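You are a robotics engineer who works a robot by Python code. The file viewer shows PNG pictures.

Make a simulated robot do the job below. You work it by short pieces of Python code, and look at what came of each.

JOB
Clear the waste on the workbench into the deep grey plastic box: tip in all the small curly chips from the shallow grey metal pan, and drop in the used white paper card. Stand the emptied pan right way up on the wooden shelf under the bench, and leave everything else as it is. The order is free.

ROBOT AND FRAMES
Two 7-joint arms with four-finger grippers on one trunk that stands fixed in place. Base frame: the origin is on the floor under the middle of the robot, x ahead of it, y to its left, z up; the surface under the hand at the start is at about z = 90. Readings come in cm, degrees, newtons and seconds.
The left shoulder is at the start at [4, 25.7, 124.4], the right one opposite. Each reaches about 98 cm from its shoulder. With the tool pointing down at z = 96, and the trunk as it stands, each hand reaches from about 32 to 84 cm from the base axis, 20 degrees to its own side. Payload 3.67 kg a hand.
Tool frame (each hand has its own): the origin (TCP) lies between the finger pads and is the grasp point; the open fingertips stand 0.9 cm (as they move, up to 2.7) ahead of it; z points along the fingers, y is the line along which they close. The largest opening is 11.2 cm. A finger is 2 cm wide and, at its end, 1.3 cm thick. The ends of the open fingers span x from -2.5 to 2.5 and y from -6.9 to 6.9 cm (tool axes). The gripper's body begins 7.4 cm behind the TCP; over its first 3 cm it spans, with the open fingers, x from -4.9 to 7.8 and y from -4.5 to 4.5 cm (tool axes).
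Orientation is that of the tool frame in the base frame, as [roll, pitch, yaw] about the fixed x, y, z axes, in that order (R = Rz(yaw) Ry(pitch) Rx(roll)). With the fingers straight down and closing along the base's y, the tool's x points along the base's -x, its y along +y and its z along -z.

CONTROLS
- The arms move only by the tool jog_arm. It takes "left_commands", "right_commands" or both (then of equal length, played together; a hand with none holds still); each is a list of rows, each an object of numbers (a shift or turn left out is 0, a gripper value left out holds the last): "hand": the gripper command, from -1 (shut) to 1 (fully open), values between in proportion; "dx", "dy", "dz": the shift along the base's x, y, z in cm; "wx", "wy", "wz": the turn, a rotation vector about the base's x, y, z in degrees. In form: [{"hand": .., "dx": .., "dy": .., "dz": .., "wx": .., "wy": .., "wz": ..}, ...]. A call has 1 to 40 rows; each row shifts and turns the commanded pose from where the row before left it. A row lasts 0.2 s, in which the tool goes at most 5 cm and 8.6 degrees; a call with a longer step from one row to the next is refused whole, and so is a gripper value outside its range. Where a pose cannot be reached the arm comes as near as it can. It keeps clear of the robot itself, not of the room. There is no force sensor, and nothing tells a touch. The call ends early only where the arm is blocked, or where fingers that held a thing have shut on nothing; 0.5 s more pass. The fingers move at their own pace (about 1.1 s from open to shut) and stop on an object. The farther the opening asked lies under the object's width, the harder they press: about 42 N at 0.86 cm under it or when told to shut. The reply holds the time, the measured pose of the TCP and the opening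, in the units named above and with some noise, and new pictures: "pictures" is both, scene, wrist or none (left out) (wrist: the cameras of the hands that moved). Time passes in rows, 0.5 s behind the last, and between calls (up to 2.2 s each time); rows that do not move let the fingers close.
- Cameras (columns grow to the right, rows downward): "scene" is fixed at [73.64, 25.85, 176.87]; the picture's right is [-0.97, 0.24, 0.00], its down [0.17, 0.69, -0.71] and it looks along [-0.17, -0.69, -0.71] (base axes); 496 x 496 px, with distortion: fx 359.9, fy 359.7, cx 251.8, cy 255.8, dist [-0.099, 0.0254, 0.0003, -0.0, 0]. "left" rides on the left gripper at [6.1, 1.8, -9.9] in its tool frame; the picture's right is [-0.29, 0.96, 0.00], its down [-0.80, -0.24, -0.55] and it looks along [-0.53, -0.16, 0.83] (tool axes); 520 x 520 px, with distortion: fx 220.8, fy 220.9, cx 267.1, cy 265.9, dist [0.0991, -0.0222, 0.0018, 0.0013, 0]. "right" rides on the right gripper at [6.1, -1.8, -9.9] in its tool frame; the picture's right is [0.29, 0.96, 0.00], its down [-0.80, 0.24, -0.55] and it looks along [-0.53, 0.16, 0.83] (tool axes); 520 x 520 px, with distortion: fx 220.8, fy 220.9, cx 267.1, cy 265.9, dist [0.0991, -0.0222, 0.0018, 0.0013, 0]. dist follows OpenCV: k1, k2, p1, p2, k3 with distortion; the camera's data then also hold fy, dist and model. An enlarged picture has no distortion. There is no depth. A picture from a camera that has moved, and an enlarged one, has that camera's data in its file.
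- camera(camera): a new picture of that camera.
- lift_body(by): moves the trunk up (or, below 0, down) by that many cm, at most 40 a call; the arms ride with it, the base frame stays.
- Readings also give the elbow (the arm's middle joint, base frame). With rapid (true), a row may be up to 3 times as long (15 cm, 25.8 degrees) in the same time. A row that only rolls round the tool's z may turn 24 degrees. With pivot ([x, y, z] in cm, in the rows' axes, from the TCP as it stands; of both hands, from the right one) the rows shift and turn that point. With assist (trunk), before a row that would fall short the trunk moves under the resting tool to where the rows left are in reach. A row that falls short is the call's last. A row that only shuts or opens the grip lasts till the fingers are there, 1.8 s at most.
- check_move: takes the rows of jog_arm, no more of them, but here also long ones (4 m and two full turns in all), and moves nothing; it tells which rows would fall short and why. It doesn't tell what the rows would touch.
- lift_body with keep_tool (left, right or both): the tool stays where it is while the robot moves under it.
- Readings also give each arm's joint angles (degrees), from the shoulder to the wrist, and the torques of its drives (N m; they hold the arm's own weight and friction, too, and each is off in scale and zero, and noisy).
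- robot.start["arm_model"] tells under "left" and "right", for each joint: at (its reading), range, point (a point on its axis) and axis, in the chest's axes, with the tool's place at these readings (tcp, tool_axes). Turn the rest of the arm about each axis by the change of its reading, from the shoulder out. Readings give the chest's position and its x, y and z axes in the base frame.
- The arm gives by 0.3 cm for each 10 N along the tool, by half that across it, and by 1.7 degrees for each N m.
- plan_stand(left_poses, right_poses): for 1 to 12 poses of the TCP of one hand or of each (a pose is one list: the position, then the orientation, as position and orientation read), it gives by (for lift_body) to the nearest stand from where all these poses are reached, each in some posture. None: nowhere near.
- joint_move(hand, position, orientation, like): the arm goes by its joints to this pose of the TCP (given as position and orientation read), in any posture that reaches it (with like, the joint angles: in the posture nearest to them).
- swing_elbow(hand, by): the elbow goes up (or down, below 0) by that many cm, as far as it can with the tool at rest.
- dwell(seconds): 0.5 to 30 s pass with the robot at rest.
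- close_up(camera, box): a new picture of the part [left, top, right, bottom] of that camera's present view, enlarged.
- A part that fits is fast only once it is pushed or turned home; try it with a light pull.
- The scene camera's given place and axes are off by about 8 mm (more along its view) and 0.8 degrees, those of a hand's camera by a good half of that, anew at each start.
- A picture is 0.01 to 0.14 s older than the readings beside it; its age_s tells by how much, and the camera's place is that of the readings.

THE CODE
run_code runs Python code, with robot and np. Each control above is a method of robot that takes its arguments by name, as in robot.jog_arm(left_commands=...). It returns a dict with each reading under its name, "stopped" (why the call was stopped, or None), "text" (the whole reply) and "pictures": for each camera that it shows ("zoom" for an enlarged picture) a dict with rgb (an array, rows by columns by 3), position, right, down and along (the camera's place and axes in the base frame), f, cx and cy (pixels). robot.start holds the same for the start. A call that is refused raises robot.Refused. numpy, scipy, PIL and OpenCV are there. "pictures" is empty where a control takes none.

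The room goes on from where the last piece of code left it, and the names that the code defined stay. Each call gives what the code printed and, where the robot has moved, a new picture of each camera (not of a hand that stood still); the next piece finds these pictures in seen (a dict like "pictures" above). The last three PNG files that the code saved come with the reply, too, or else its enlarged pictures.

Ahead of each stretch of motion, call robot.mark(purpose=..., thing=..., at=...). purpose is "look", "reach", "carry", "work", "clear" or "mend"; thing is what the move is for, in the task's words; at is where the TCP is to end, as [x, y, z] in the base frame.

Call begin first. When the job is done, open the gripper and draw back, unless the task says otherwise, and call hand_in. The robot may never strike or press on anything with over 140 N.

Request:
begin()

```text
The code runs in /workdir/runs/start0.
t: 0.0
left_position: [42.49, -7.13, 141.18]
left_orientation: [180.0, 0.0, 180.0]
left_finger_gap: 11.2
left_joint angles: [124.8, 8.1, -74.9, 75.2, -58.8, 115.1, -101.0]
left_joint torques: [31.35, 5.54, 12.49, -7.5, 0.34, 0.13, 0.11]
left_elbow: [32.46, 27.57, 144.95]
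right_position: [41.27, -48.1, 146.18]
right_orientation: [180.0, -0.2, 179.9]
right_finger_gap: 11.19
right_joint angles: [3.1, 133.1, 21.9, 80.5, 133.3, -115.3, 8.3]
right_joint torques: [10.18, 14.58, 7.37, -9.63, -0.08, 0.02, -0.17]
right_elbow: [5.55, -50.54, 149.69]
trunk travel left (down, up): [-36.5, 14.9]
chest position: [0.41, -0.21, 124.25]
chest axes: [[1.0, 0.0, -0.0036], [0.0, 1.0, 0.002], [0.0036, -0.002, 1.0]]
at 0 s; pictures: scene, right, left
```

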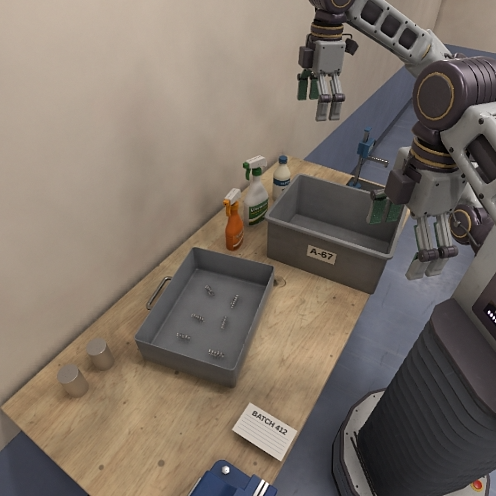

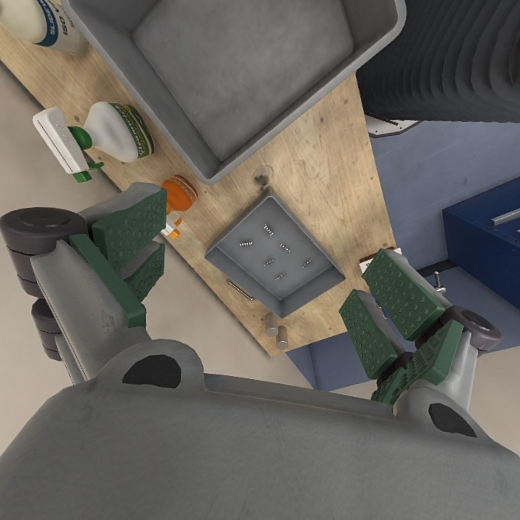

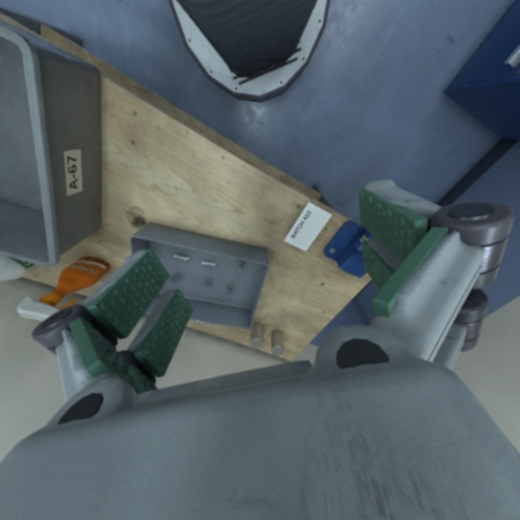

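```python
import json
from PIL import Image
print(robot.start.keys())
for k,v in robot.start['pictures'].items():
    print(k,{a:b for a,b in v.items() if a!='rgb'})
print(json.dumps(robot.start['arm_model']))
def save(p,name,s=1):
    im=Image.fromarray(np.asarray(p['rgb'] if isinstance(p,dict) else p).astype(np.uint8))
    if s!=1: im=im.resize((int(im.width*s),int(im.height*s)),Image.LANCZOS)
    im.save(name)
P0=robot.start['pictures']
save(P0['scene'],'a.png',2);save(P0['left'],'b.png',2);save(P0['right'],'c.png',2)
```

```text
dict_keys(['stopped', 'text', 't', 'left_position', 'left_orientation', 'left_finger_gap', 'left_joint angles', 'left_joint torques', 'left_elbow', 'right_position', 'right_orientation', 'right_finger_gap', 'right_joint angles', 'right_joint torques', 'right_elbow', 'trunk travel left (down, up)', 'chest position', 'chest axes', 'pictures', 'arm_model'])
scene {'position': array([ 73.64,  25.85, 176.87]), 'right': array([-0.9716,  0.2366,  0.    ]), 'down': array([ 0.1669,  0.6852, -0.709 ]), 'along': array([-0.1677, -0.6888, -0.7052]), 'f': 359.9, 'cx': 251.8, 'cy': 255.8, 'fy': 359.7, 'dist': array([-0.099 ,  0.0254,  0.0003, -0.    ,  0.    ]), 'model': 'radial', 'age_s': 0.109}
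right {'position': array([ 35.3 , -49.91, 156.07]), 'right': array([-0.2889,  0.9573,  0.0016]), 'down': array([0.7977, 0.2398, 0.5535]), 'along': array([ 0.5295,  0.1612, -0.8329]), 'f': 220.8, 'cx': 267.1, 'cy': 265.9, 'fy': 220.9, 'dist': array([ 0.0991, -0.0222,  0.0018,  0.0013,  0.    ]), 'model': 'radial', 'age_s': 0.097}
left {'position': array([ 36.31,  -5.25, 151.22]), 'right': array([0.2886, 0.9574, 0.0012]), 'down': array([ 0.7975, -0.2411,  0.5529]), 'along': array([ 0.5297, -0.1587, -0.8332]), 'f': 220.8, 'cx': 267.1, 'cy': 265.9, 'fy': 220.9, 'dist': array([ 0.0991, -0.0222,  0.0018,  0.0013,  0.    ]), 'model': 'radial', 'age_s': 0.106}
{"left": {"at": [124.76, 8.05, -74.86, 75.22, -58.75, 115.12, -100.96], "range": [[-66.0, 170.0], [-23.0, 147.0], [-147.0, 147.0], [2.0, 144.0], [-164.0, 164.0], [-115.0, 115.0], [-172.0, 172.0]], "point": [[3.55, 18.36, 0.07], [3.55, 25.91, 0.05], [12.11, 27.4, 6.03], [31.94, 27.78, 20.94], [36.68, 17.67, 27.95], [41.28, -6.45, 39.59], [41.31, -6.47, 34.09]], "axis": [[0.0, -1.0, 0.002], [-0.5732, 0.0017, 0.8194], [-0.8114, -0.1412, -0.5672], [0.5832, -0.2601, -0.7695], [-0.1694, 0.8876, -0.4284], [0.9817, 0.1901, 0.0057], [-0.0064, 0.0031, 1.0]], "slides": [false, false, false, false, false, false, false], "tcp": [41.42, -6.52, 17.44], "tool_axes": [[-1.0, 0.0, -0.0064], [0.0, 1.0, -0.0031], [0.0064, -0.0031, -1.0]]}, "right": {"at": [3.07, 133.09, 21.89, 80.47, 133.26, -115.35, 8.29], "range": [[-66.0, 170.0], [-23.0, 147.0], [-147.0, 147.0], [2.0, 144.0], [-164.0, 164.0], [-115.0, 115.0], [-172.0, 172.0]], "point": [[3.55, -17.85, 0.14], [3.55, -25.4, 0.16], [3.14, -33.08, 7.36], [5.13, -50.19, 25.23], [15.92, -50.98, 32.77], [40.14, -47.42, 44.53], [40.18, -47.43, 39.03]], "axis": [[0.0, -1.0, 0.002], [-0.9984, -0.0001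, -0.0571], [-0.039, -0.7289, 0.6835], [-0.4109, 0.6352, 0.654], [0.8918, 0.1311, 0.4329], [0.1438, -0.9896, 0.0036], [0.0059, -0.0027, -1.0]], "slides": [false, false, false, false, false, false, false], "tcp": [40.27, -47.48, 22.38], "tool_axes": [[-1.0, 0.0004, -0.0059], [0.0004, 1.0, -0.0027], [0.0059, -0.0027, -1.0]]}}
at 0 s; pictures: a.png, b.png, c.png
```

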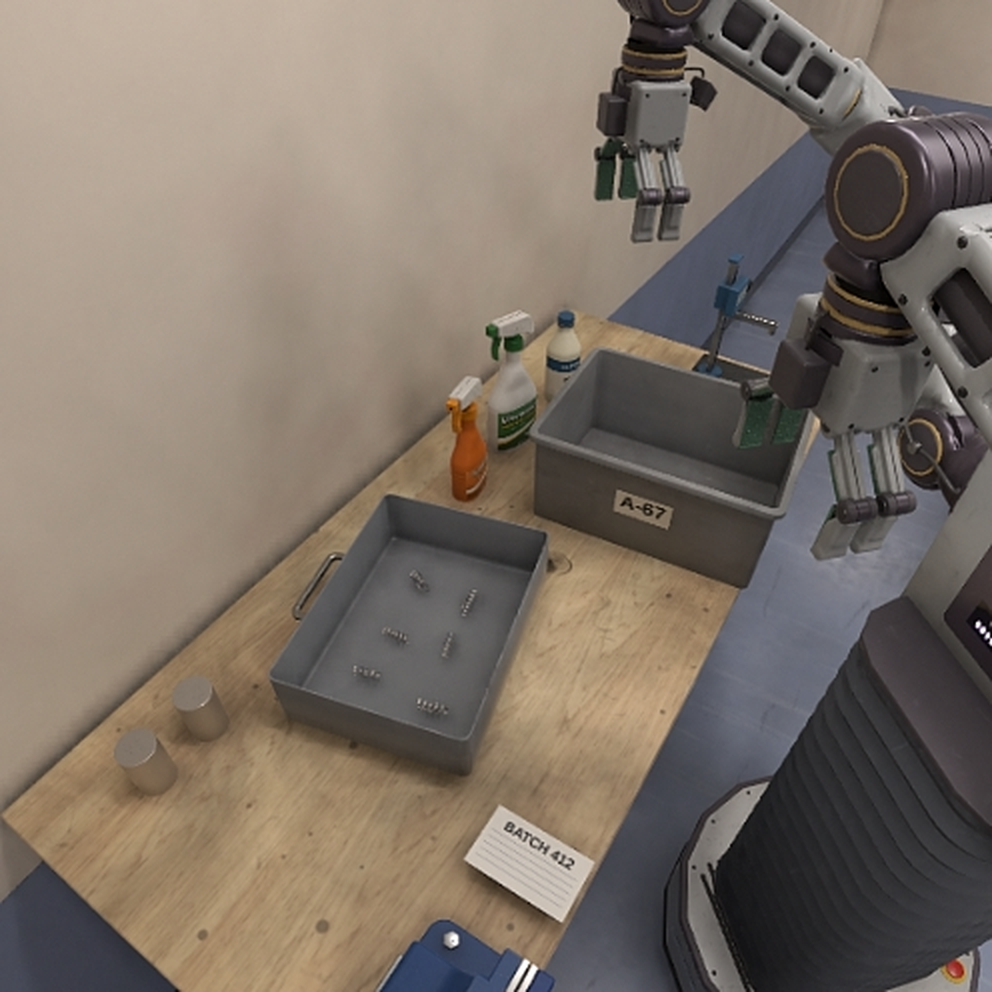

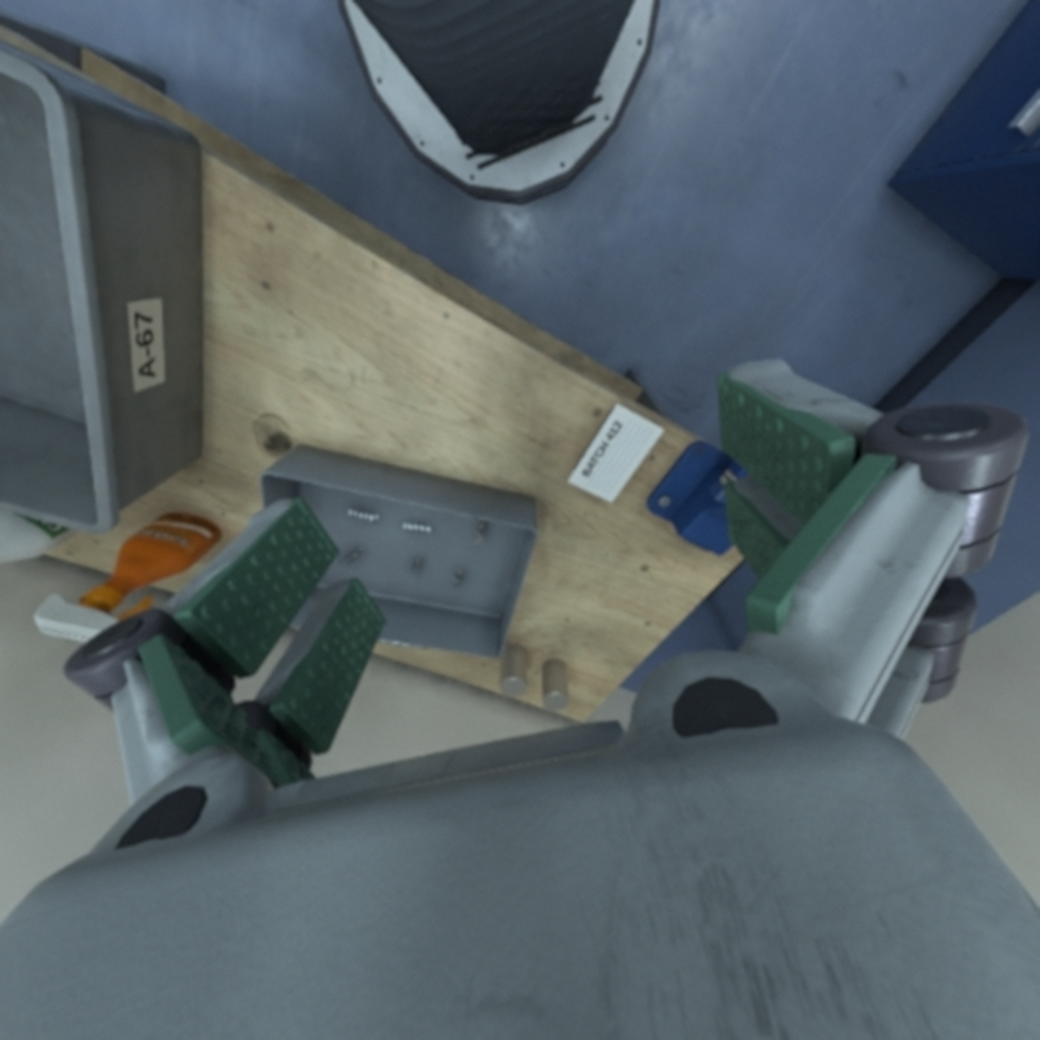

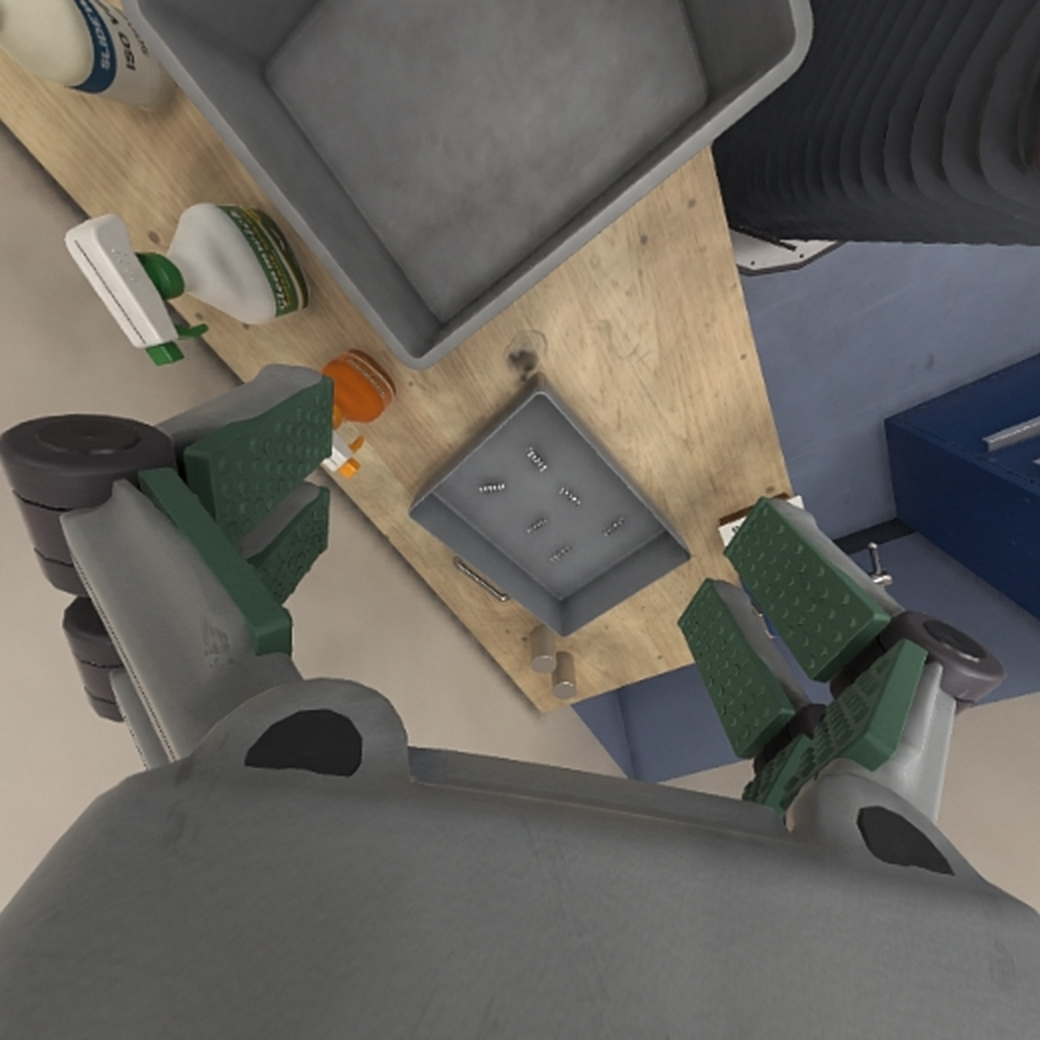

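```python
Z={}
def zoom(cam,box,name):
    r=robot.close_up(camera=cam,box=box)
    p=r['pictures']['zoom']; Z[name]=p; save(p,name+'.png')
    print(name,p['rgb'].shape,{a:b for a,b in p.items() if a!='rgb'})
    return p
zoom('scene',[120,230,290,400],'s_pan')
zoom('scene',[190,376,310,496],'s_card')
zoom('scene',[250,140,420,310],'s_box')
```

```text
s_pan (496, 496, 3) {'position': array([ 73.64,  25.85, 176.87]), 'right': array([-0.9716,  0.2366,  0.    ]), 'down': array([ 0.1669,  0.6852, -0.709 ]), 'along': array([-0.1677, -0.6888, -0.7052]), 'f': 1022.0, 'cx': 385.3, 'cy': 74.3, 'age_s': 0.109}
s_card (496, 496, 3) {'position': array([ 73.64,  25.85, 176.87]), 'right': array([-0.9716,  0.2366,  0.    ]), 'down': array([ 0.1669,  0.6852, -0.709 ]), 'along': array([-0.1677, -0.6888, -0.7052]), 'f': 1375.2, 'cx': 255.1, 'cy': -464.5, 'age_s': 0.109}
s_box (496, 496, 3) {'position': array([ 73.64,  25.85, 176.87]), 'right': array([-0.9716,  0.2366,  0.    ]), 'down': array([ 0.1669,  0.6852, -0.709 ]), 'along': array([-0.1677, -0.6888, -0.7052]), 'f': 1017.8, 'cx': 5.0, 'cy': 338.6, 'age_s': 0.109}
at 0 s; pictures: s_pan.png, s_card.png, s_box.png
```

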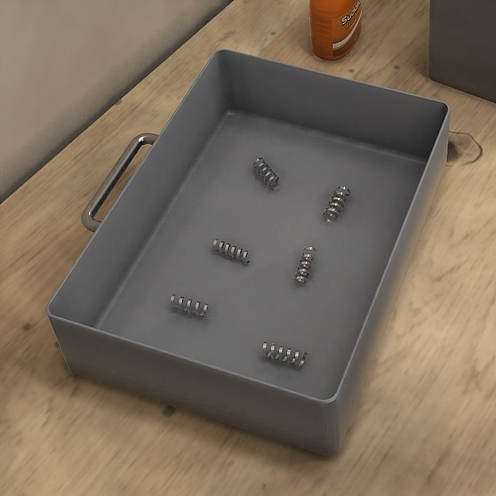

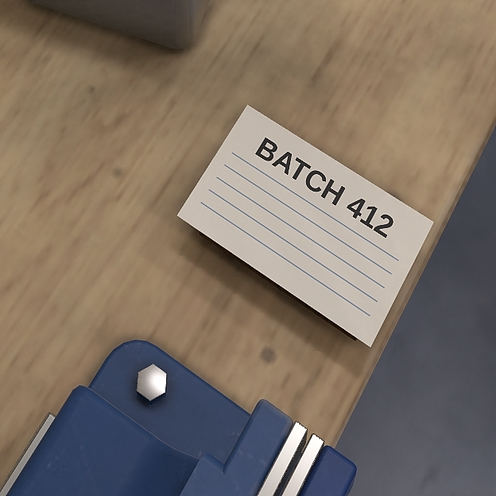

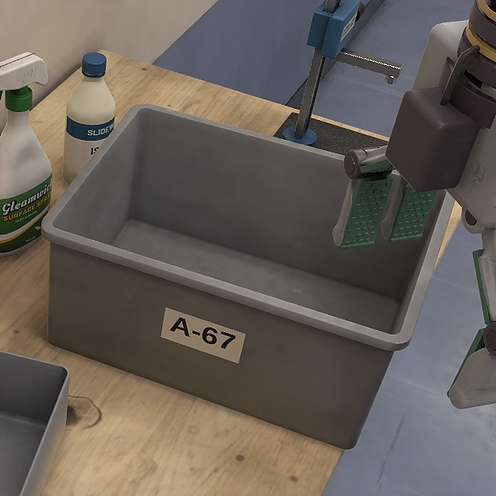

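```python
zoom('scene',[222,390,308,476],'s_card2')
zoom('left',[265,185,350,270],'l_card')
zoom('right',[345,225,430,310],'r_card')
```

```text
s_card2 (496, 496, 3) {'position': array([ 73.64,  25.85, 176.87]), 'right': array([-0.9716,  0.2366,  0.    ]), 'down': array([ 0.1669,  0.6852, -0.709 ]), 'along': array([-0.1677, -0.6888, -0.7052]), 'f': 1924.5, 'cx': 174.5, 'cy': -727.8, 'age_s': 0.109}
l_card (520, 520, 3) {'position': array([ 36.31,  -5.25, 151.22]), 'right': array([0.2886, 0.9574, 0.0012]), 'down': array([ 0.7975, -0.2411,  0.5529]), 'along': array([ 0.5297, -0.1587, -0.8332]), 'f': 1364.8, 'cx': 14.1, 'cy': 494.4, 'age_s': 0.106}
r_card (520, 520, 3) {'position': array([ 35.3 , -49.91, 156.07]), 'right': array([-0.2889,  0.9573,  0.0016]), 'down': array([0.7977, 0.2398, 0.5535]), 'along': array([ 0.5295,  0.1612, -0.8329]), 'f': 1373.5, 'cx': -462.3, 'cy': 250.6, 'age_s': 0.097}
at 0 s; pictures: s_card2.png, l_card.png, r_card.png
```

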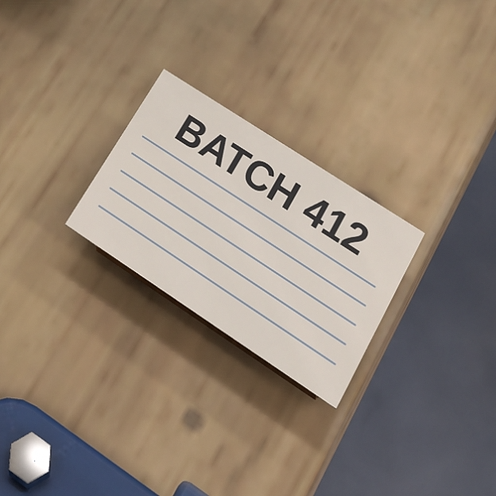

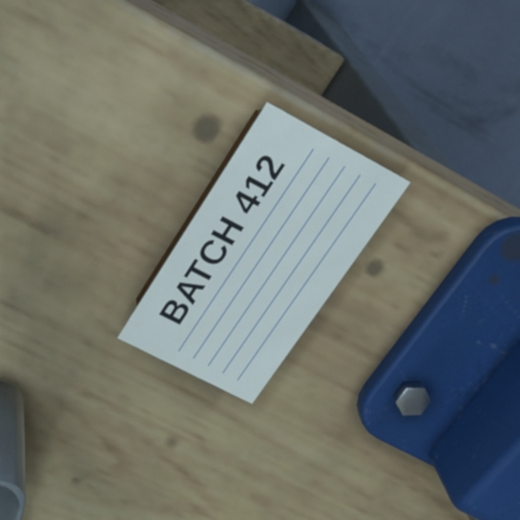

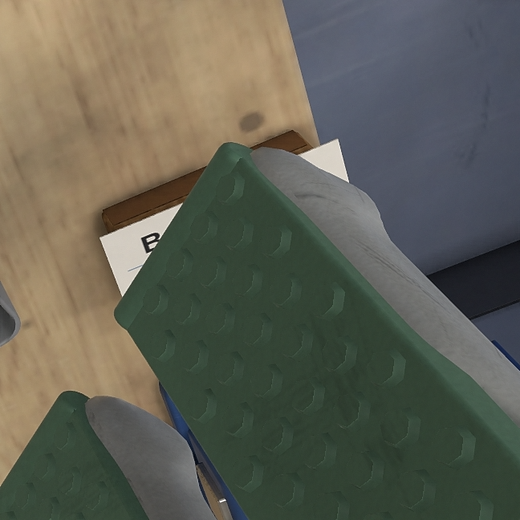

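```python
import cv2
from scipy.spatial.transform import Rotation as Rot
np.set_printoptions(precision=2,suppress=True,linewidth=150)
def Kof(p): return np.array([[p['f'],0,p['cx']],[0,p.get('fy',p['f']),p['cy']],[0,0,1.]])
def Rof(p): return np.array([p['right'],p['down'],p['along']]).T
def ray(p,uv):
    d=p.get('dist',None)
    if d is None: n=np.array([(uv[0]-p['cx'])/p['f'],(uv[1]-p['cy'])/p.get('fy',p['f'])])
    else: n=cv2.undistortPointsIter(np.array([[uv]],float),Kof(p),np.array(d,float),None,None,(3,50,1e-9))[0,0]
    v=Rof(p)@np.array([n[0],n[1],1.]); return np.array(p['position'],float),v/np.linalg.norm(v)
def onz(p,uv,z):
    o,v=ray(p,uv); return o+v*(z-o[2])/v[2]
def tri(*obs):
    A=np.zeros((3,3));b=np.zeros(3);rs=[]
    for p,uv in obs:
        o,v=ray(p,uv);M=np.eye(3)-np.outer(v,v);A+=M;b+=M@o;rs.append((o,M))
    X=np.linalg.solve(A,b); return X,np.array([np.linalg.norm(M@(X-o)) for o,M in rs])
def proj(p,X):
    X=np.atleast_2d(np.array(X,float));c=(X-p['position'])@Rof(p)
    d=np.array(p.get('dist',np.zeros(5)),float)
    return cv2.projectPoints(c,np.zeros(3),np.zeros(3),Kof(p),d)[0][:,0]
S=Z['s_card2'];L=Z['l_card'];Rr=Z['r_card']
print(tri((S,(164,69)),(L,(118,338)),(Rr,(99,236))))
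print(tri((S,(425,234)),(L,(267,102)),(Rr,(338,139))))
print(tri((S,(337,408)),(L,(410,183))))
print(tri((S,(65,224)),(L,(253,403))))
zoom('right',[195,180,355,340],'r_pan')
zoom('left',[120,200,290,370],'l_pan')
zoom('left',[0,0,280,280],'l_box')
```

```text
(array([65.84, -8.62, 93.03]), array([0.33, 0.5 , 0.24]))
(array([56.91,  0.43, 92.72]), array([0.35, 0.55, 0.27]))
(array([62.49,  5.69, 92.51]), array([0.37, 0.37]))
(array([71.41, -3.32, 92.92]), array([0.3, 0.3]))
r_pan (520, 520, 3) {'position': array([ 35.3 , -49.91, 156.07]), 'right': array([-0.29,  0.96,  0.  ]), 'down': array([0.8 , 0.24, 0.55]), 'along': array([ 0.53,  0.16, -0.83]), 'f': 727.0, 'cx': 235.1, 'cy': 279.2, 'age_s': 0.097}
l_pan (520, 520, 3) {'position': array([ 36.31,  -5.25, 151.22]), 'right': array([0.29, 0.96, 0.  ]), 'down': array([ 0.8 , -0.24,  0.55]), 'along': array([ 0.53, -0.16, -0.83]), 'f': 687.7, 'cx': 445.4, 'cy': 203.3, 'age_s': 0.106}
l_box (520, 520, 3) {'position': array([ 36.31,  -5.25, 151.22]), 'right': array([0.29, 0.96, 0.  ]), 'down': array([ 0.8 , -0.24,  0.55]), 'along': array([ 0.53, -0.16, -0.83]), 'f': 442.5, 'cx': 493.7, 'cy': 491.7, 'age_s': 0.106}
at 0 s; pictures: r_pan.png, l_pan.png, l_box.png
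```

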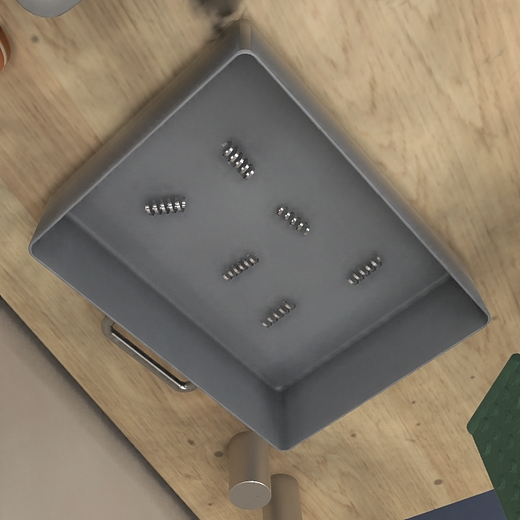

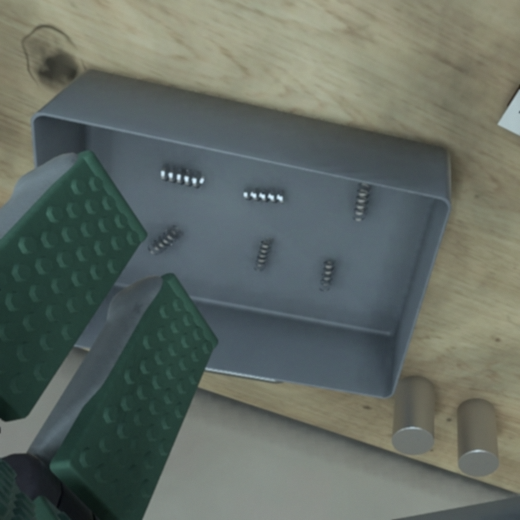

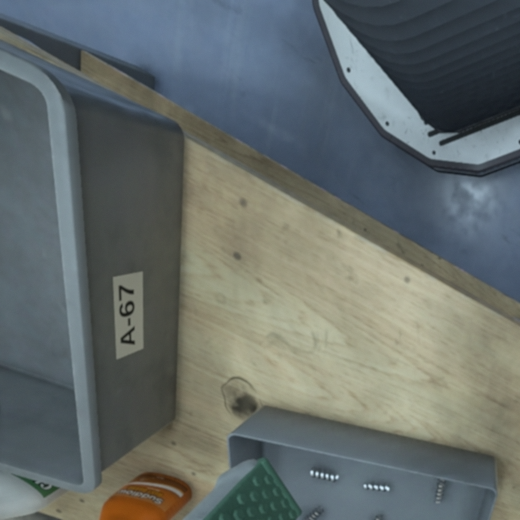

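```python
S=Z['s_pan'];L=Z['l_pan'];Rr=Z['r_pan']
print('pan rim corners')
print(tri((S,(446,104)),(L,(34,115)),(Rr,(245,51))))
print(tri((S,(333,401)),(L,(450,201)),(Rr,(489,320))))
print(tri((S,(48,313)),(L,(391,396)),(Rr,(284,450))))
print(tri((S,(219,50)),(Rr,(29,249))))
print('chips')
for a,b,c in [((266,172),(165,240),(165,206)),((337,203),(182,177),(239,160)),((305,265),(264,196),(294,220)),((231,251),(263,254),(240,266)),((189,305),(327,274),(278,313)),((284,353),(361,202),(365,270))]:
    print(tri((S,a),(L,b),(Rr,c)))
print('table spots')
print(tri((Z['s_card2'],(192,419)),(Z['l_card'],(375,268))))
print(tri((Z['l_card'],(206,128)),(Z['r_card'],(251,121))))
sc=P0['scene'];lc=P0['left'];rc=P0['right']
print(tri((sc,(322/2,926/2)),(lc,(645/2,568/2))))
print(tri((Z['s_box'],(241,457)),(Z['l_box'],(236,256)),(rc,(644/2,240/2))))
print('bench corner',tri((sc,(2,408)),(lc,(584/2,722/2)),(rc,(543/2,713/2))))
for uv in [(740/2,590/2),(600/2,862/2),(552/2,955/2),(580/2,312/2),(0,408),(90,496)]: print(uv,onz(sc,uv,90))
for uv in [(203/2,150/2),(640/2,400/2),(690/2,432/2)]: print(uv,onz(lc,uv,90))
for uv in [(712/2,150/2),(790/2,490/2)]: print(uv,onz(rc,uv,90))
zoom('left',[0,0,130,130],'l_a')
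zoom('left',[230,140,350,260],'l_b')
zoom('left',[100,60,280,240],'l_c')
```

```text
pan rim corners
(array([ 50.47, -44.28, 100.02]), array([0.66, 0.5 , 0.19]))
(array([ 68.46, -14.25, 100.  ]), array([0.35, 0.36, 0.04]))
(array([ 90.55, -27.59, 100.54]), array([0.21, 0.27, 0.1 ]))
(array([ 72.47, -57.45, 100.26]), array([0.5, 0.5]))
chips
(array([ 69.69, -46.51,  91.67]), array([0.55, 0.34, 0.22]))
(array([ 63.08, -40.87,  91.4 ]), array([0.64, 0.53, 0.15]))
(array([ 67.66, -33.78,  91.57]), array([0.53, 0.49, 0.05]))
(array([ 74.64, -37.31,  91.37]), array([0.49, 0.42, 0.08]))
(array([ 79.27, -31.65,  91.56]), array([0.3 , 0.34, 0.05]))
(array([ 71.32, -24.57,  91.46]), array([0.44, 0.45, 0.02]))
table spots
(array([67.82,  3.99, 89.34]), array([0.3, 0.3]))
(array([58.08, -2.75, 90.55]), array([0.23, 0.23]))
(array([88.07, -0.5 , 89.91]), array([0.1, 0.1]))
(array([ 32.55, -36.52,  89.58]), array([0.92, 0.81, 0.14]))
bench corner (array([125.68, -20.54,  91.27]), array([0.13, 0.24, 0.34]))
(370.0, 295.0) [ 21.28 -33.44  90.  ]
(300.0, 431.0) [55.78  0.07 90.  ]
(276.0, 477.5) [63.98  8.29 90.  ]
(290.0, 156.0) [  19.04 -120.78   90.  ]
(0, 408) [127.13 -21.36  90.  ]
(90, 496) [103.45   3.12  90.  ]
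(101.5, 75.0) [ 21.38 -35.52  90.  ]
(320.0, 200.0) [58.62  3.27 90.  ]
(345.0, 216.0) [65.28  9.3  90.  ]
(356.0, 75.0) [ 23.51 -33.04  90.  ]
(395.0, 245.0) [57.27  0.71 90.  ]
l_a (520, 520, 3) {'position': array([ 36.31,  -5.25, 151.22]), 'right': array([0.29, 0.96, 0.  ]), 'down': array([ 0.8 , -0.24,  0.55]), 'along': array([ 0.53, -0.16, -0.83]), 'f': 966.7, 'cx': 1069.7, 'cy': 1065.3, 'age_s': 0.106}
l_b (520, 520, 3) {'position': array([ 36.31,  -5.25, 151.22]), 'right': array([0.29, 0.96, 0.  ]), 'down': array([ 0.8 , -0.24,  0.55]), 'along': array([ 0.53, -0.16, -0.83]), 'f': 967.3, 'cx': 162.1, 'cy': 541.3, 'age_s': 0.106}
l_c (520, 520, 3) {'position': array([ 36.31,  -5.25, 151.22]), 'right': array([0.29, 0.96, 0.  ]), 'down': array([ 0.8 , -0.24,  0.55]), 'along': array([ 0.53, -0.16, -0.83]), 'f': 664.0, 'cx': 481.3, 'cy': 589.7, 'age_s': 0.106}
at 0 s; pictures: l_a.png, l_b.png, l_c.png
```

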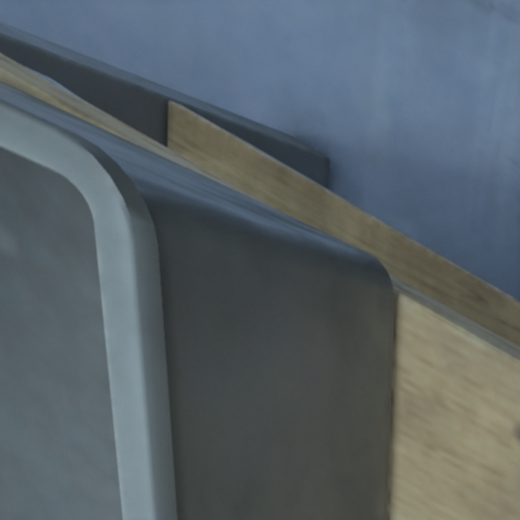

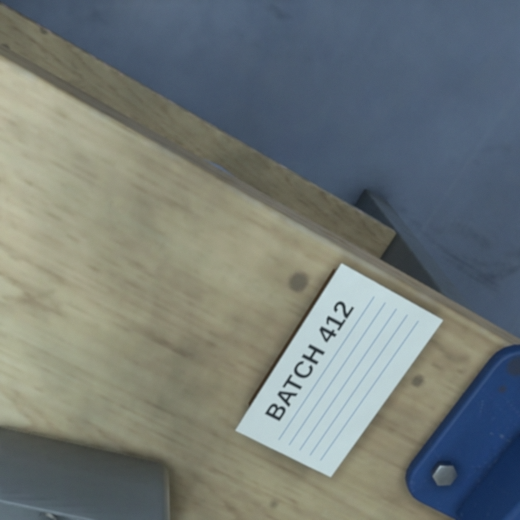

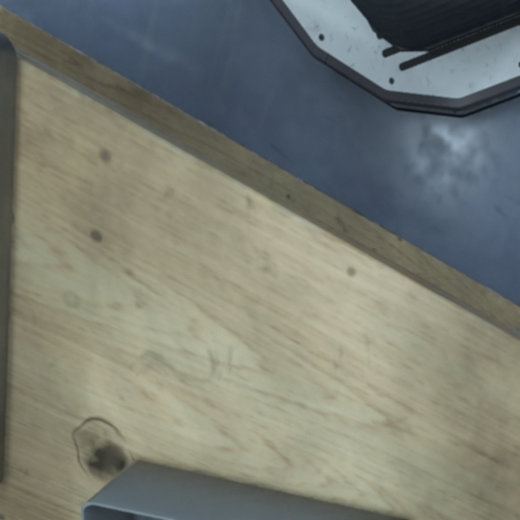

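```python
c45=np.sqrt(.5)
RB=np.array([[c45,c45,0],[-c45,c45,0],[0,0,1.]]) # columns: v (into bench), u (left), z
def toB(X): return np.asarray(X)@RB
def frB(X): return np.asarray(X)@RB.T
print('leg feet',toB(onz(Z['l_a'],(330,155),0)),toB(onz(Z['l_b'],(365,188),0)),toB(onz(Z['l_b'],(355,205),0)),toB(onz(Z['l_a'],(330,187),0)))
for z in [10,20,30,40,45,50,55,60]:
    print(z,toB(onz(Z['l_a'],(168,100),z)),toB(onz(Z['l_b'],(397,233),z)),toB(onz(Z['l_b'],(382,257),z)),toB(onz(Z['l_a'],(168,147),z)))
print('edge');
for uv in [(400,293),(519,357)]: print(toB(onz(Z['l_a'],uv,90)))
for uv in [(0,55),(519,348)]: print(toB(onz(Z['l_b'],uv,90)))
print('box')
S=Z['s_box']
print(tri((S,(41,229)),(Z['l_box'],(95,492)),(rc,(418/2,368/2))))
print(tri((S,(411,341)),(Z['l_box'],(55,72)),(rc,(812/2,50/2))))
for uv in [(41,229),(411,341),(135,101)]: print(toB(onz(S,uv,109)))
for uv in [(48,345),(355,449)]: print(toB(onz(S,uv,90)))
zoom('right',[40,0,240,200],'r_box1')
zoom('right',[220,0,420,200],'r_box2')
zoom('left',[290,165,350,225],'l_leg')
```

```text
leg feet [ 46.92 -65.36   0.  ] [46.83 66.3   0.  ] [49.62 66.4   0.  ] [ 49.91 -65.08   0.  ]
10 [ 49.2  -75.04  10.  ] [48.68 71.07 10.  ] [52.57 71.19 10.  ] [ 53.3  -74.97  10.  ]
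20 [ 47.8  -68.17  20.  ] [47.31 67.59 20.  ] [50.93 67.7  20.  ] [ 51.61 -68.11  20.  ]
30 [ 46.4 -61.3  30. ] [45.95 64.11 30.  ] [49.29 64.22 30.  ] [ 49.92 -61.25  30.  ]
40 [ 44.99 -54.44  40.  ] [44.58 60.64 40.  ] [47.65 60.73 40.  ] [ 48.22 -54.38  40.  ]
45 [ 44.29 -51.    45.  ] [43.9 58.9 45. ] [46.82 58.99 45.  ] [ 47.38 -50.95  45.  ]
50 [ 43.59 -47.57  50.  ] [43.22 57.16 50.  ] [46.   57.25 50.  ] [ 46.53 -47.52  50.  ]
55 [ 42.89 -44.13  55.  ] [42.53 55.42 55.  ] [45.18 55.5  55.  ] [ 45.68 -44.08  55.  ]
60 [ 42.19 -40.7   60.  ] [41.85 53.68 60.  ] [44.36 53.76 60.  ] [ 44.84 -40.65  60.  ]
edge
[40.31 -9.82 90.  ]
[40.16 -4.12 90.  ]
[40.23 17.38 90.  ]
[40.13 54.99 90.  ]
box
(array([ 49.82, -57.72, 107.94]), array([0.72, 0.54, 0.29]))
(array([ 19.57, -33.12, 107.28]), array([0.82, 0.53, 0.4 ]))
[ 74.56  -4.   109.  ]
[ 36.37  -7.57 109.  ]
[ 77.17 -31.85 109.  ]
[74.2  -6.01 90.  ]
[37.67 -9.51 90.  ]
r_box1 (520, 520, 3) {'position': array([ 35.3 , -49.91, 156.07]), 'right': array([-0.29,  0.96,  0.  ]), 'down': array([0.8 , 0.24, 0.55]), 'along': array([ 0.53,  0.16, -0.83]), 'f': 615.5, 'cx': 590.4, 'cy': 688.0, 'age_s': 0.097}
r_box2 (520, 520, 3) {'position': array([ 35.3 , -49.91, 156.07]), 'right': array([-0.29,  0.96,  0.  ]), 'down': array([0.8 , 0.24, 0.55]), 'along': array([ 0.53,  0.16, -0.83]), 'f': 596.0, 'cx': 125.8, 'cy': 668.8, 'age_s': 0.097}
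l_leg (520, 520, 3) {'position': array([ 36.31,  -5.25, 151.22]), 'right': array([0.29, 0.96, 0.  ]), 'down': array([ 0.8 , -0.24,  0.55]), 'along': array([ 0.53, -0.16, -0.83]), 'f': 1942.1, 'cx': -197.2, 'cy': 873.1, 'age_s': 0.106}
at 0 s; pictures: r_box1.png, r_box2.png, l_leg.png
```

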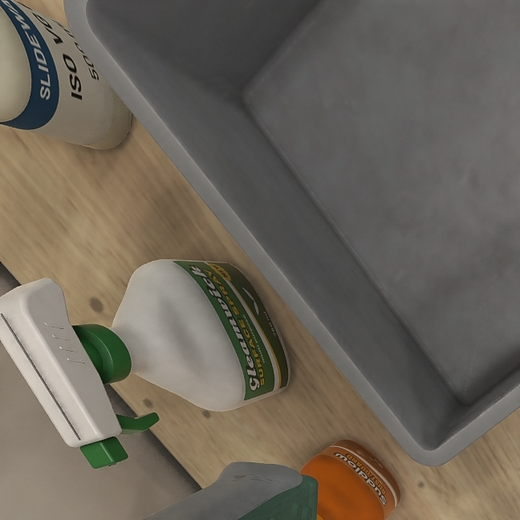

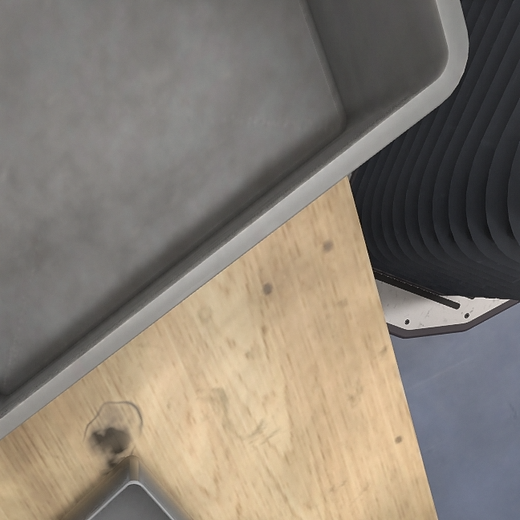

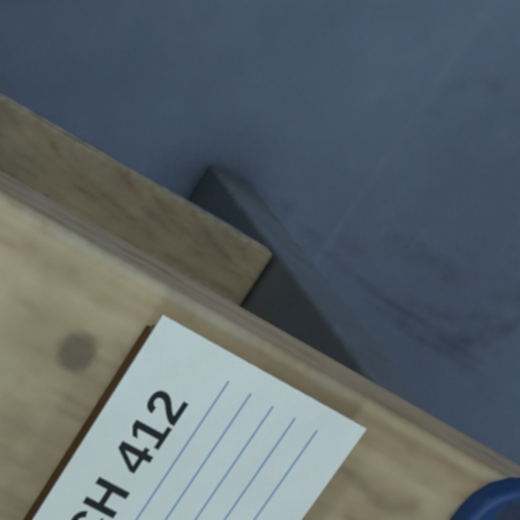

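```python
p=zoom('right',[355,235,410,290],'r_card2')
p=zoom('scene',[226,415,290,479],'s_card3')
im=(np.clip((p['rgb']/255.)**0.5,0,1)*255).astype(np.uint8); save(im,'s_card3.png',2)
p=zoom('left',[278,198,334,254],'l_card2')
save(Z['r_card2'],'r_card2.png',2);save(Z['l_card2'],'l_card2.png',2)
r=robot.check_move(right_commands=[{'dx':15,'dy':15,'dz':-30}]); print(r)
```

```text
r_card2 (520, 520, 3) {'position': array([ 35.3 , -49.91, 156.07]), 'right': array([-0.29,  0.96,  0.  ]), 'down': array([0.8 , 0.24, 0.55]), 'along': array([ 0.53,  0.16, -0.83]), 'f': 2123.4, 'cx': -817.6, 'cy': 292.6, 'age_s': 0.097}
s_card3 (496, 496, 3) {'position': array([ 73.64,  25.85, 176.87]), 'right': array([-0.97,  0.24,  0.  ]), 'down': array([ 0.17,  0.69, -0.71]), 'along': array([-0.17, -0.69, -0.71]), 'f': 2567.7, 'cx': 202.1, 'cy': -1158.5, 'age_s': 0.109}
l_card2 (520, 520, 3) {'position': array([ 36.31,  -5.25, 151.22]), 'right': array([0.29, 0.96, 0.  ]), 'down': array([ 0.8 , -0.24,  0.55]), 'along': array([ 0.53, -0.16, -0.83]), 'f': 2067.8, 'cx': -100.7, 'cy': 630.9, 'age_s': 0.106}
{'stopped': None, 'text': 'every row is in reach', 'every row is in reach': '', 'pictures': {}}
at 0 s; pictures: scene, s_card3.png, r_card2.png, l_card2.png
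```

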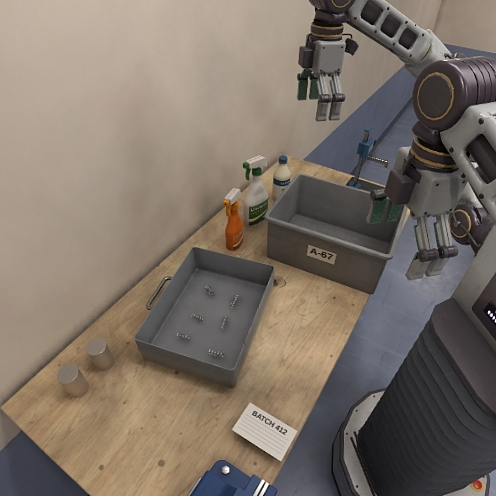

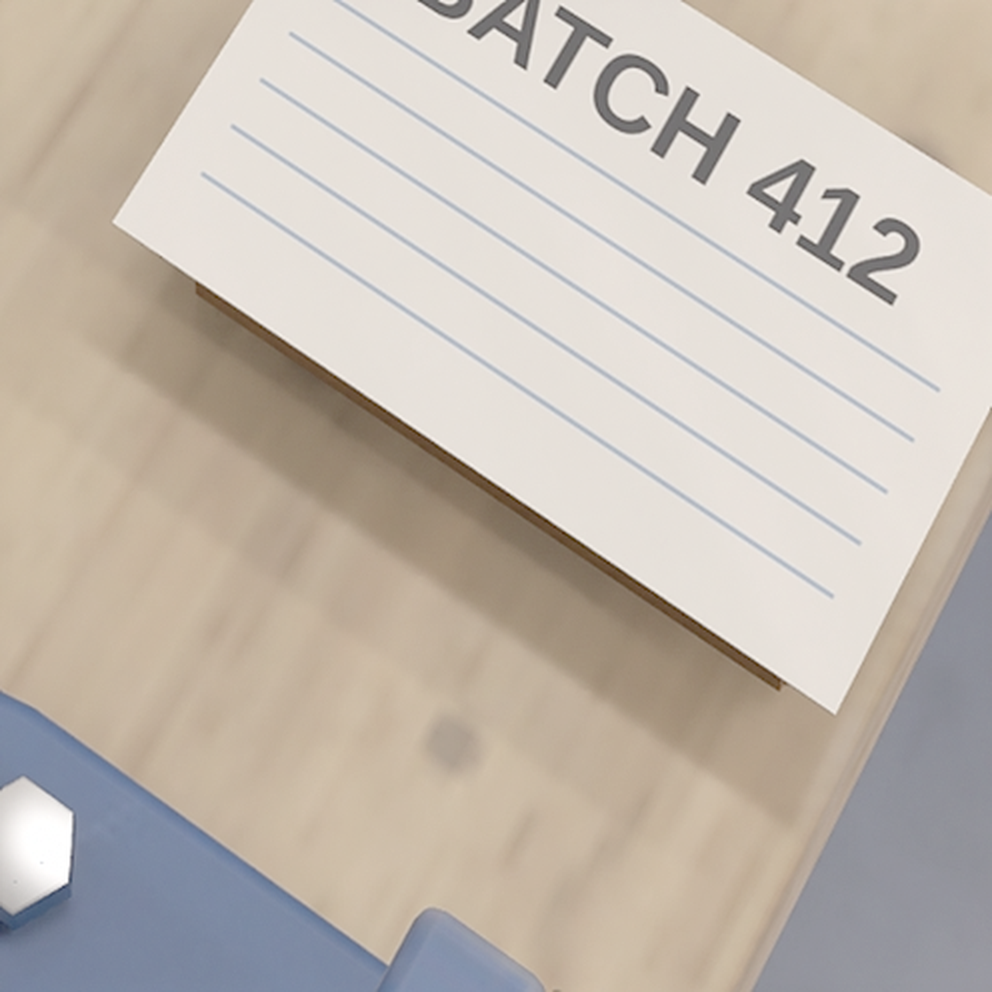

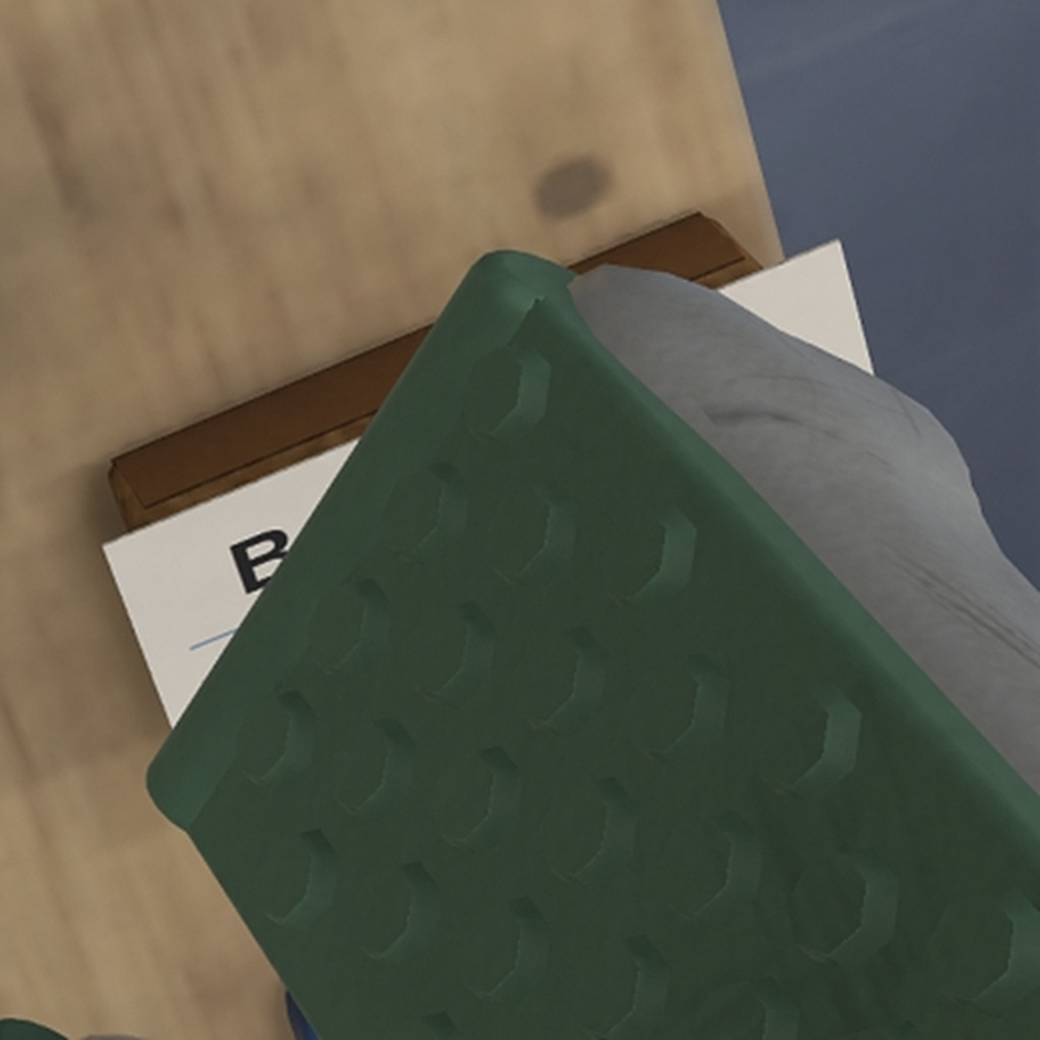

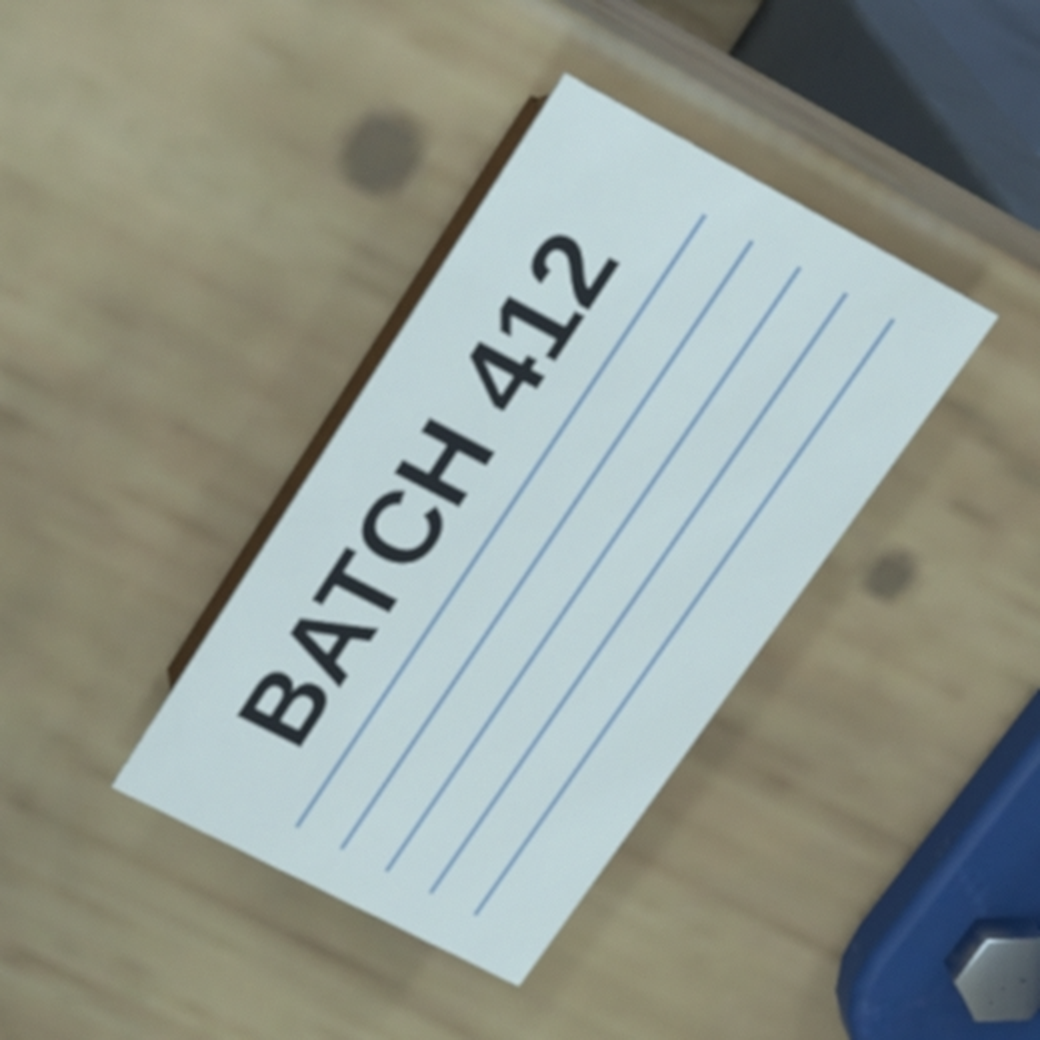

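```python
from scipy.optimize import least_squares
Z['sc']=sc;Z['lc']=lc;Z['rc']=rc
def h(u,v): return (u/2-0.25,v/2-0.25)
pts={
'c0':[('s_card2',(164,69)),('l_card2',h(112,787)),('r_card2',h(103,544))],
'c1':[('s_card2',(425,234)),('l_card2',h(566,72)),('r_card2',h(839,240))],
'c2':[('s_card3',h(836,715)),('l_card2',h(999,317))],
'c3':[('s_card3',h(113,220)),('l_card2',h(519,986))],
'pA':[('s_pan',(446,104)),('l_pan',(34,115)),('r_pan',(245,51))],
'pB':[('s_pan',(333,401)),('l_pan',(449,201)),('r_pan',(489,320))],
'pC':[('s_pan',(48,313)),('l_pan',(391,396)),('r_pan',(284,450))],
'pD':[('s_pan',(219,50)),('r_pan',(29,249))],
't0':[('s_card3',h(454,744)),('l_card2',h(889,575))],
't1':[('l_card2',h(381,153)),('r_card2',h(572,187))],
't2':[('sc',h(322,926)),('lc',h(645,568))],
't3':[('s_box',(241,457)),('l_c',(96,236)),('r_box2',(267,289))],
't4':[('s_box',(293,478)),('l_c',(105,156)),('r_box2',(328,245))],
't5':[('l_c',(351,271)),('r_box2',(398,439))],
}
for i,(a,b,c) in enumerate([((266,172),(165,240),(165,206)),((337,203),(182,177),(239,160)),((305,265),(264,196),(294,220)),((231,251),(263,254),(240,266)),((189,305),(327,274),(278,313)),((284,353),(361,202),(365,270))]):
    pts['k%d'%i]=[('s_pan',a),('l_pan',b),('r_pan',c)]
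names=list(pts)
def adj(p,d):
    q=dict(p);R=Rot.from_rotvec(np.radians(d[3:])).as_matrix()
    q['position']=p['position']+d[:3]
    for k in('right','down','along'): q[k]=R@p[k]
    return q
rays={n:[(k[0],)+ray(Z[k],uv) for k,uv in pts[n]] for n in names}
def res(x):
    D={'s':x[:6],'l':x[6:12],'r':x[12:18]};X=x[22:].reshape(-1,3);zc,zp,zk,zt=x[18:22];r=[]
    Rm={k:Rot.from_rotvec(np.radians(D[k][3:])).as_matrix() for k in D}
    for n,P in zip(names,X):
        for k,o,v in rays[n]:
            w=P-o-D[k][:3];w/=np.linalg.norm(w);r+=list(np.cross(w,Rm[k]@v)/(0.0007 if n[0]=='c' else 0.0015))
        r.append((P[2]-{'c':zc,'p':zp,'k':zk,'t':zt}[n[0]])/0.05)
    r.append((zt-90)/0.3)
    r+=list(D['s']/0.6)+list(D['l']/0.33)+list(D['r']/0.33)
    return np.array(r)
x0=np.r_[np.zeros(18),92.7,100,91,90,np.concatenate([tri(*[(Z[k],uv) for k,uv in pts[n]])[0] for n in names])]
sol=least_squares(res,x0);x=sol.x
print(sol.cost,x[:18].reshape(3,6),x[18:22])
PT=dict(zip(names,x[22:].reshape(-1,3)))
for n in names: print(n,PT[n],toB(PT[n]))
DD={'s':x[:6],'l':x[6:12],'r':x[12:18]}
A={k:adj(Z[k],DD[k[0]]) for k in Z}
zt=x[21];zc=x[18]
print('block')
for k,uv in [('s_card3',h(195,291)),('s_card3',h(779,691)),('r_card2',h(112,462)),('r_card2',h(700,211)),('l_card2',h(531,96)),('l_card2',h(167,667))]:
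    print(k,toB(onz(A[k],uv,zt)))
print(tri((A['r_card2'],h(112,462)),(A['l_card2'],h(167,667))),tri((A['r_card2'],h(700,211)),(A['l_card2'],h(531,96))))
print('edge',[toB(onz(A[k],uv,zt)) for k,uv in [('s_card3',h(992,547)),('s_card3',h(755,992)),('r_card2',h(717,0)),('l_card2',h(540,0)),('l_card2',h(1040,290))]])
```

```text
10.939449924350214 [[ 0.12 -0.07 -0.13 -0.29  0.49  0.93]
 [-0.05  0.14  0.03  0.07  0.11  0.02]
 [ 0.01 -0.12 -0.07  0.13 -0.03 -0.27]] [ 93.34 100.16  91.43  90.06]
c0 [65.79 -8.8  93.35] [52.75 40.3  93.35]
c1 [56.8   0.12 93.32] [40.08 40.25 93.32]
c2 [62.16  5.48 93.34] [40.08 47.83 93.34]
c3 [71.15 -3.45 93.35] [52.75 47.87 93.35]
pA [ 50.62 -44.52 100.16] [ 67.27   4.31 100.16]
pB [ 68.49 -14.44 100.15] [ 58.64  38.22 100.15]
pC [ 90.94 -27.73 100.17] [ 83.91  44.7  100.17]
pD [ 72.98 -57.9  100.16] [ 92.55  10.66 100.16]
t0 [67.41  3.81 90.06] [44.97 50.36 90.06]
t1 [58.34 -2.49 90.06] [43.01 39.49 90.06]
t2 [87.75 -0.53 90.06] [62.42 61.68 90.06]
t3 [ 32.75 -36.78  90.07] [49.16 -2.85 90.07]
t4 [ 28.19 -32.88  90.06] [43.18 -3.32 90.06]
t5 [ 41.18 -17.92  90.06] [41.79 16.45 90.06]
k0 [ 69.97 -46.8   91.43] [82.57 16.39 91.43]
k1 [ 63.24 -41.1   91.43] [73.78 15.65 91.43]
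k2 [ 67.84 -34.01  91.44] [72.01 23.92 91.44]
k3 [ 74.77 -37.48  91.41] [79.38 26.37 91.41]
k4 [ 79.45 -31.81  91.43] [78.67 33.68 91.43]
k5 [ 71.43 -24.74  91.43] [68.   33.01 91.43]
block
s_card3 [51.8  47.13 90.06]
s_card3 [41.18 47.13 90.06]
r_card2 [51.67 41.26 90.06]
r_card2 [41.1  41.07 90.06]
l_card2 [41.23 41.   90.06]
l_card2 [51.82 41.03 90.06]
(array([65.51, -7.62, 90.44]), array([0.03, 0.03])) (array([58.04, -0.19, 90.29]), array([0.02, 0.02]))
edge [array([39.39, 43.65, 90.06]), array([39.56, 50.74, 90.06]), array([39.98, 37.01, 90.06]), array([39.98, 40.32, 90.06]), array([40.05, 49.57, 90.06])]
at 0 s; pictures: none, as the robot has not moved
```

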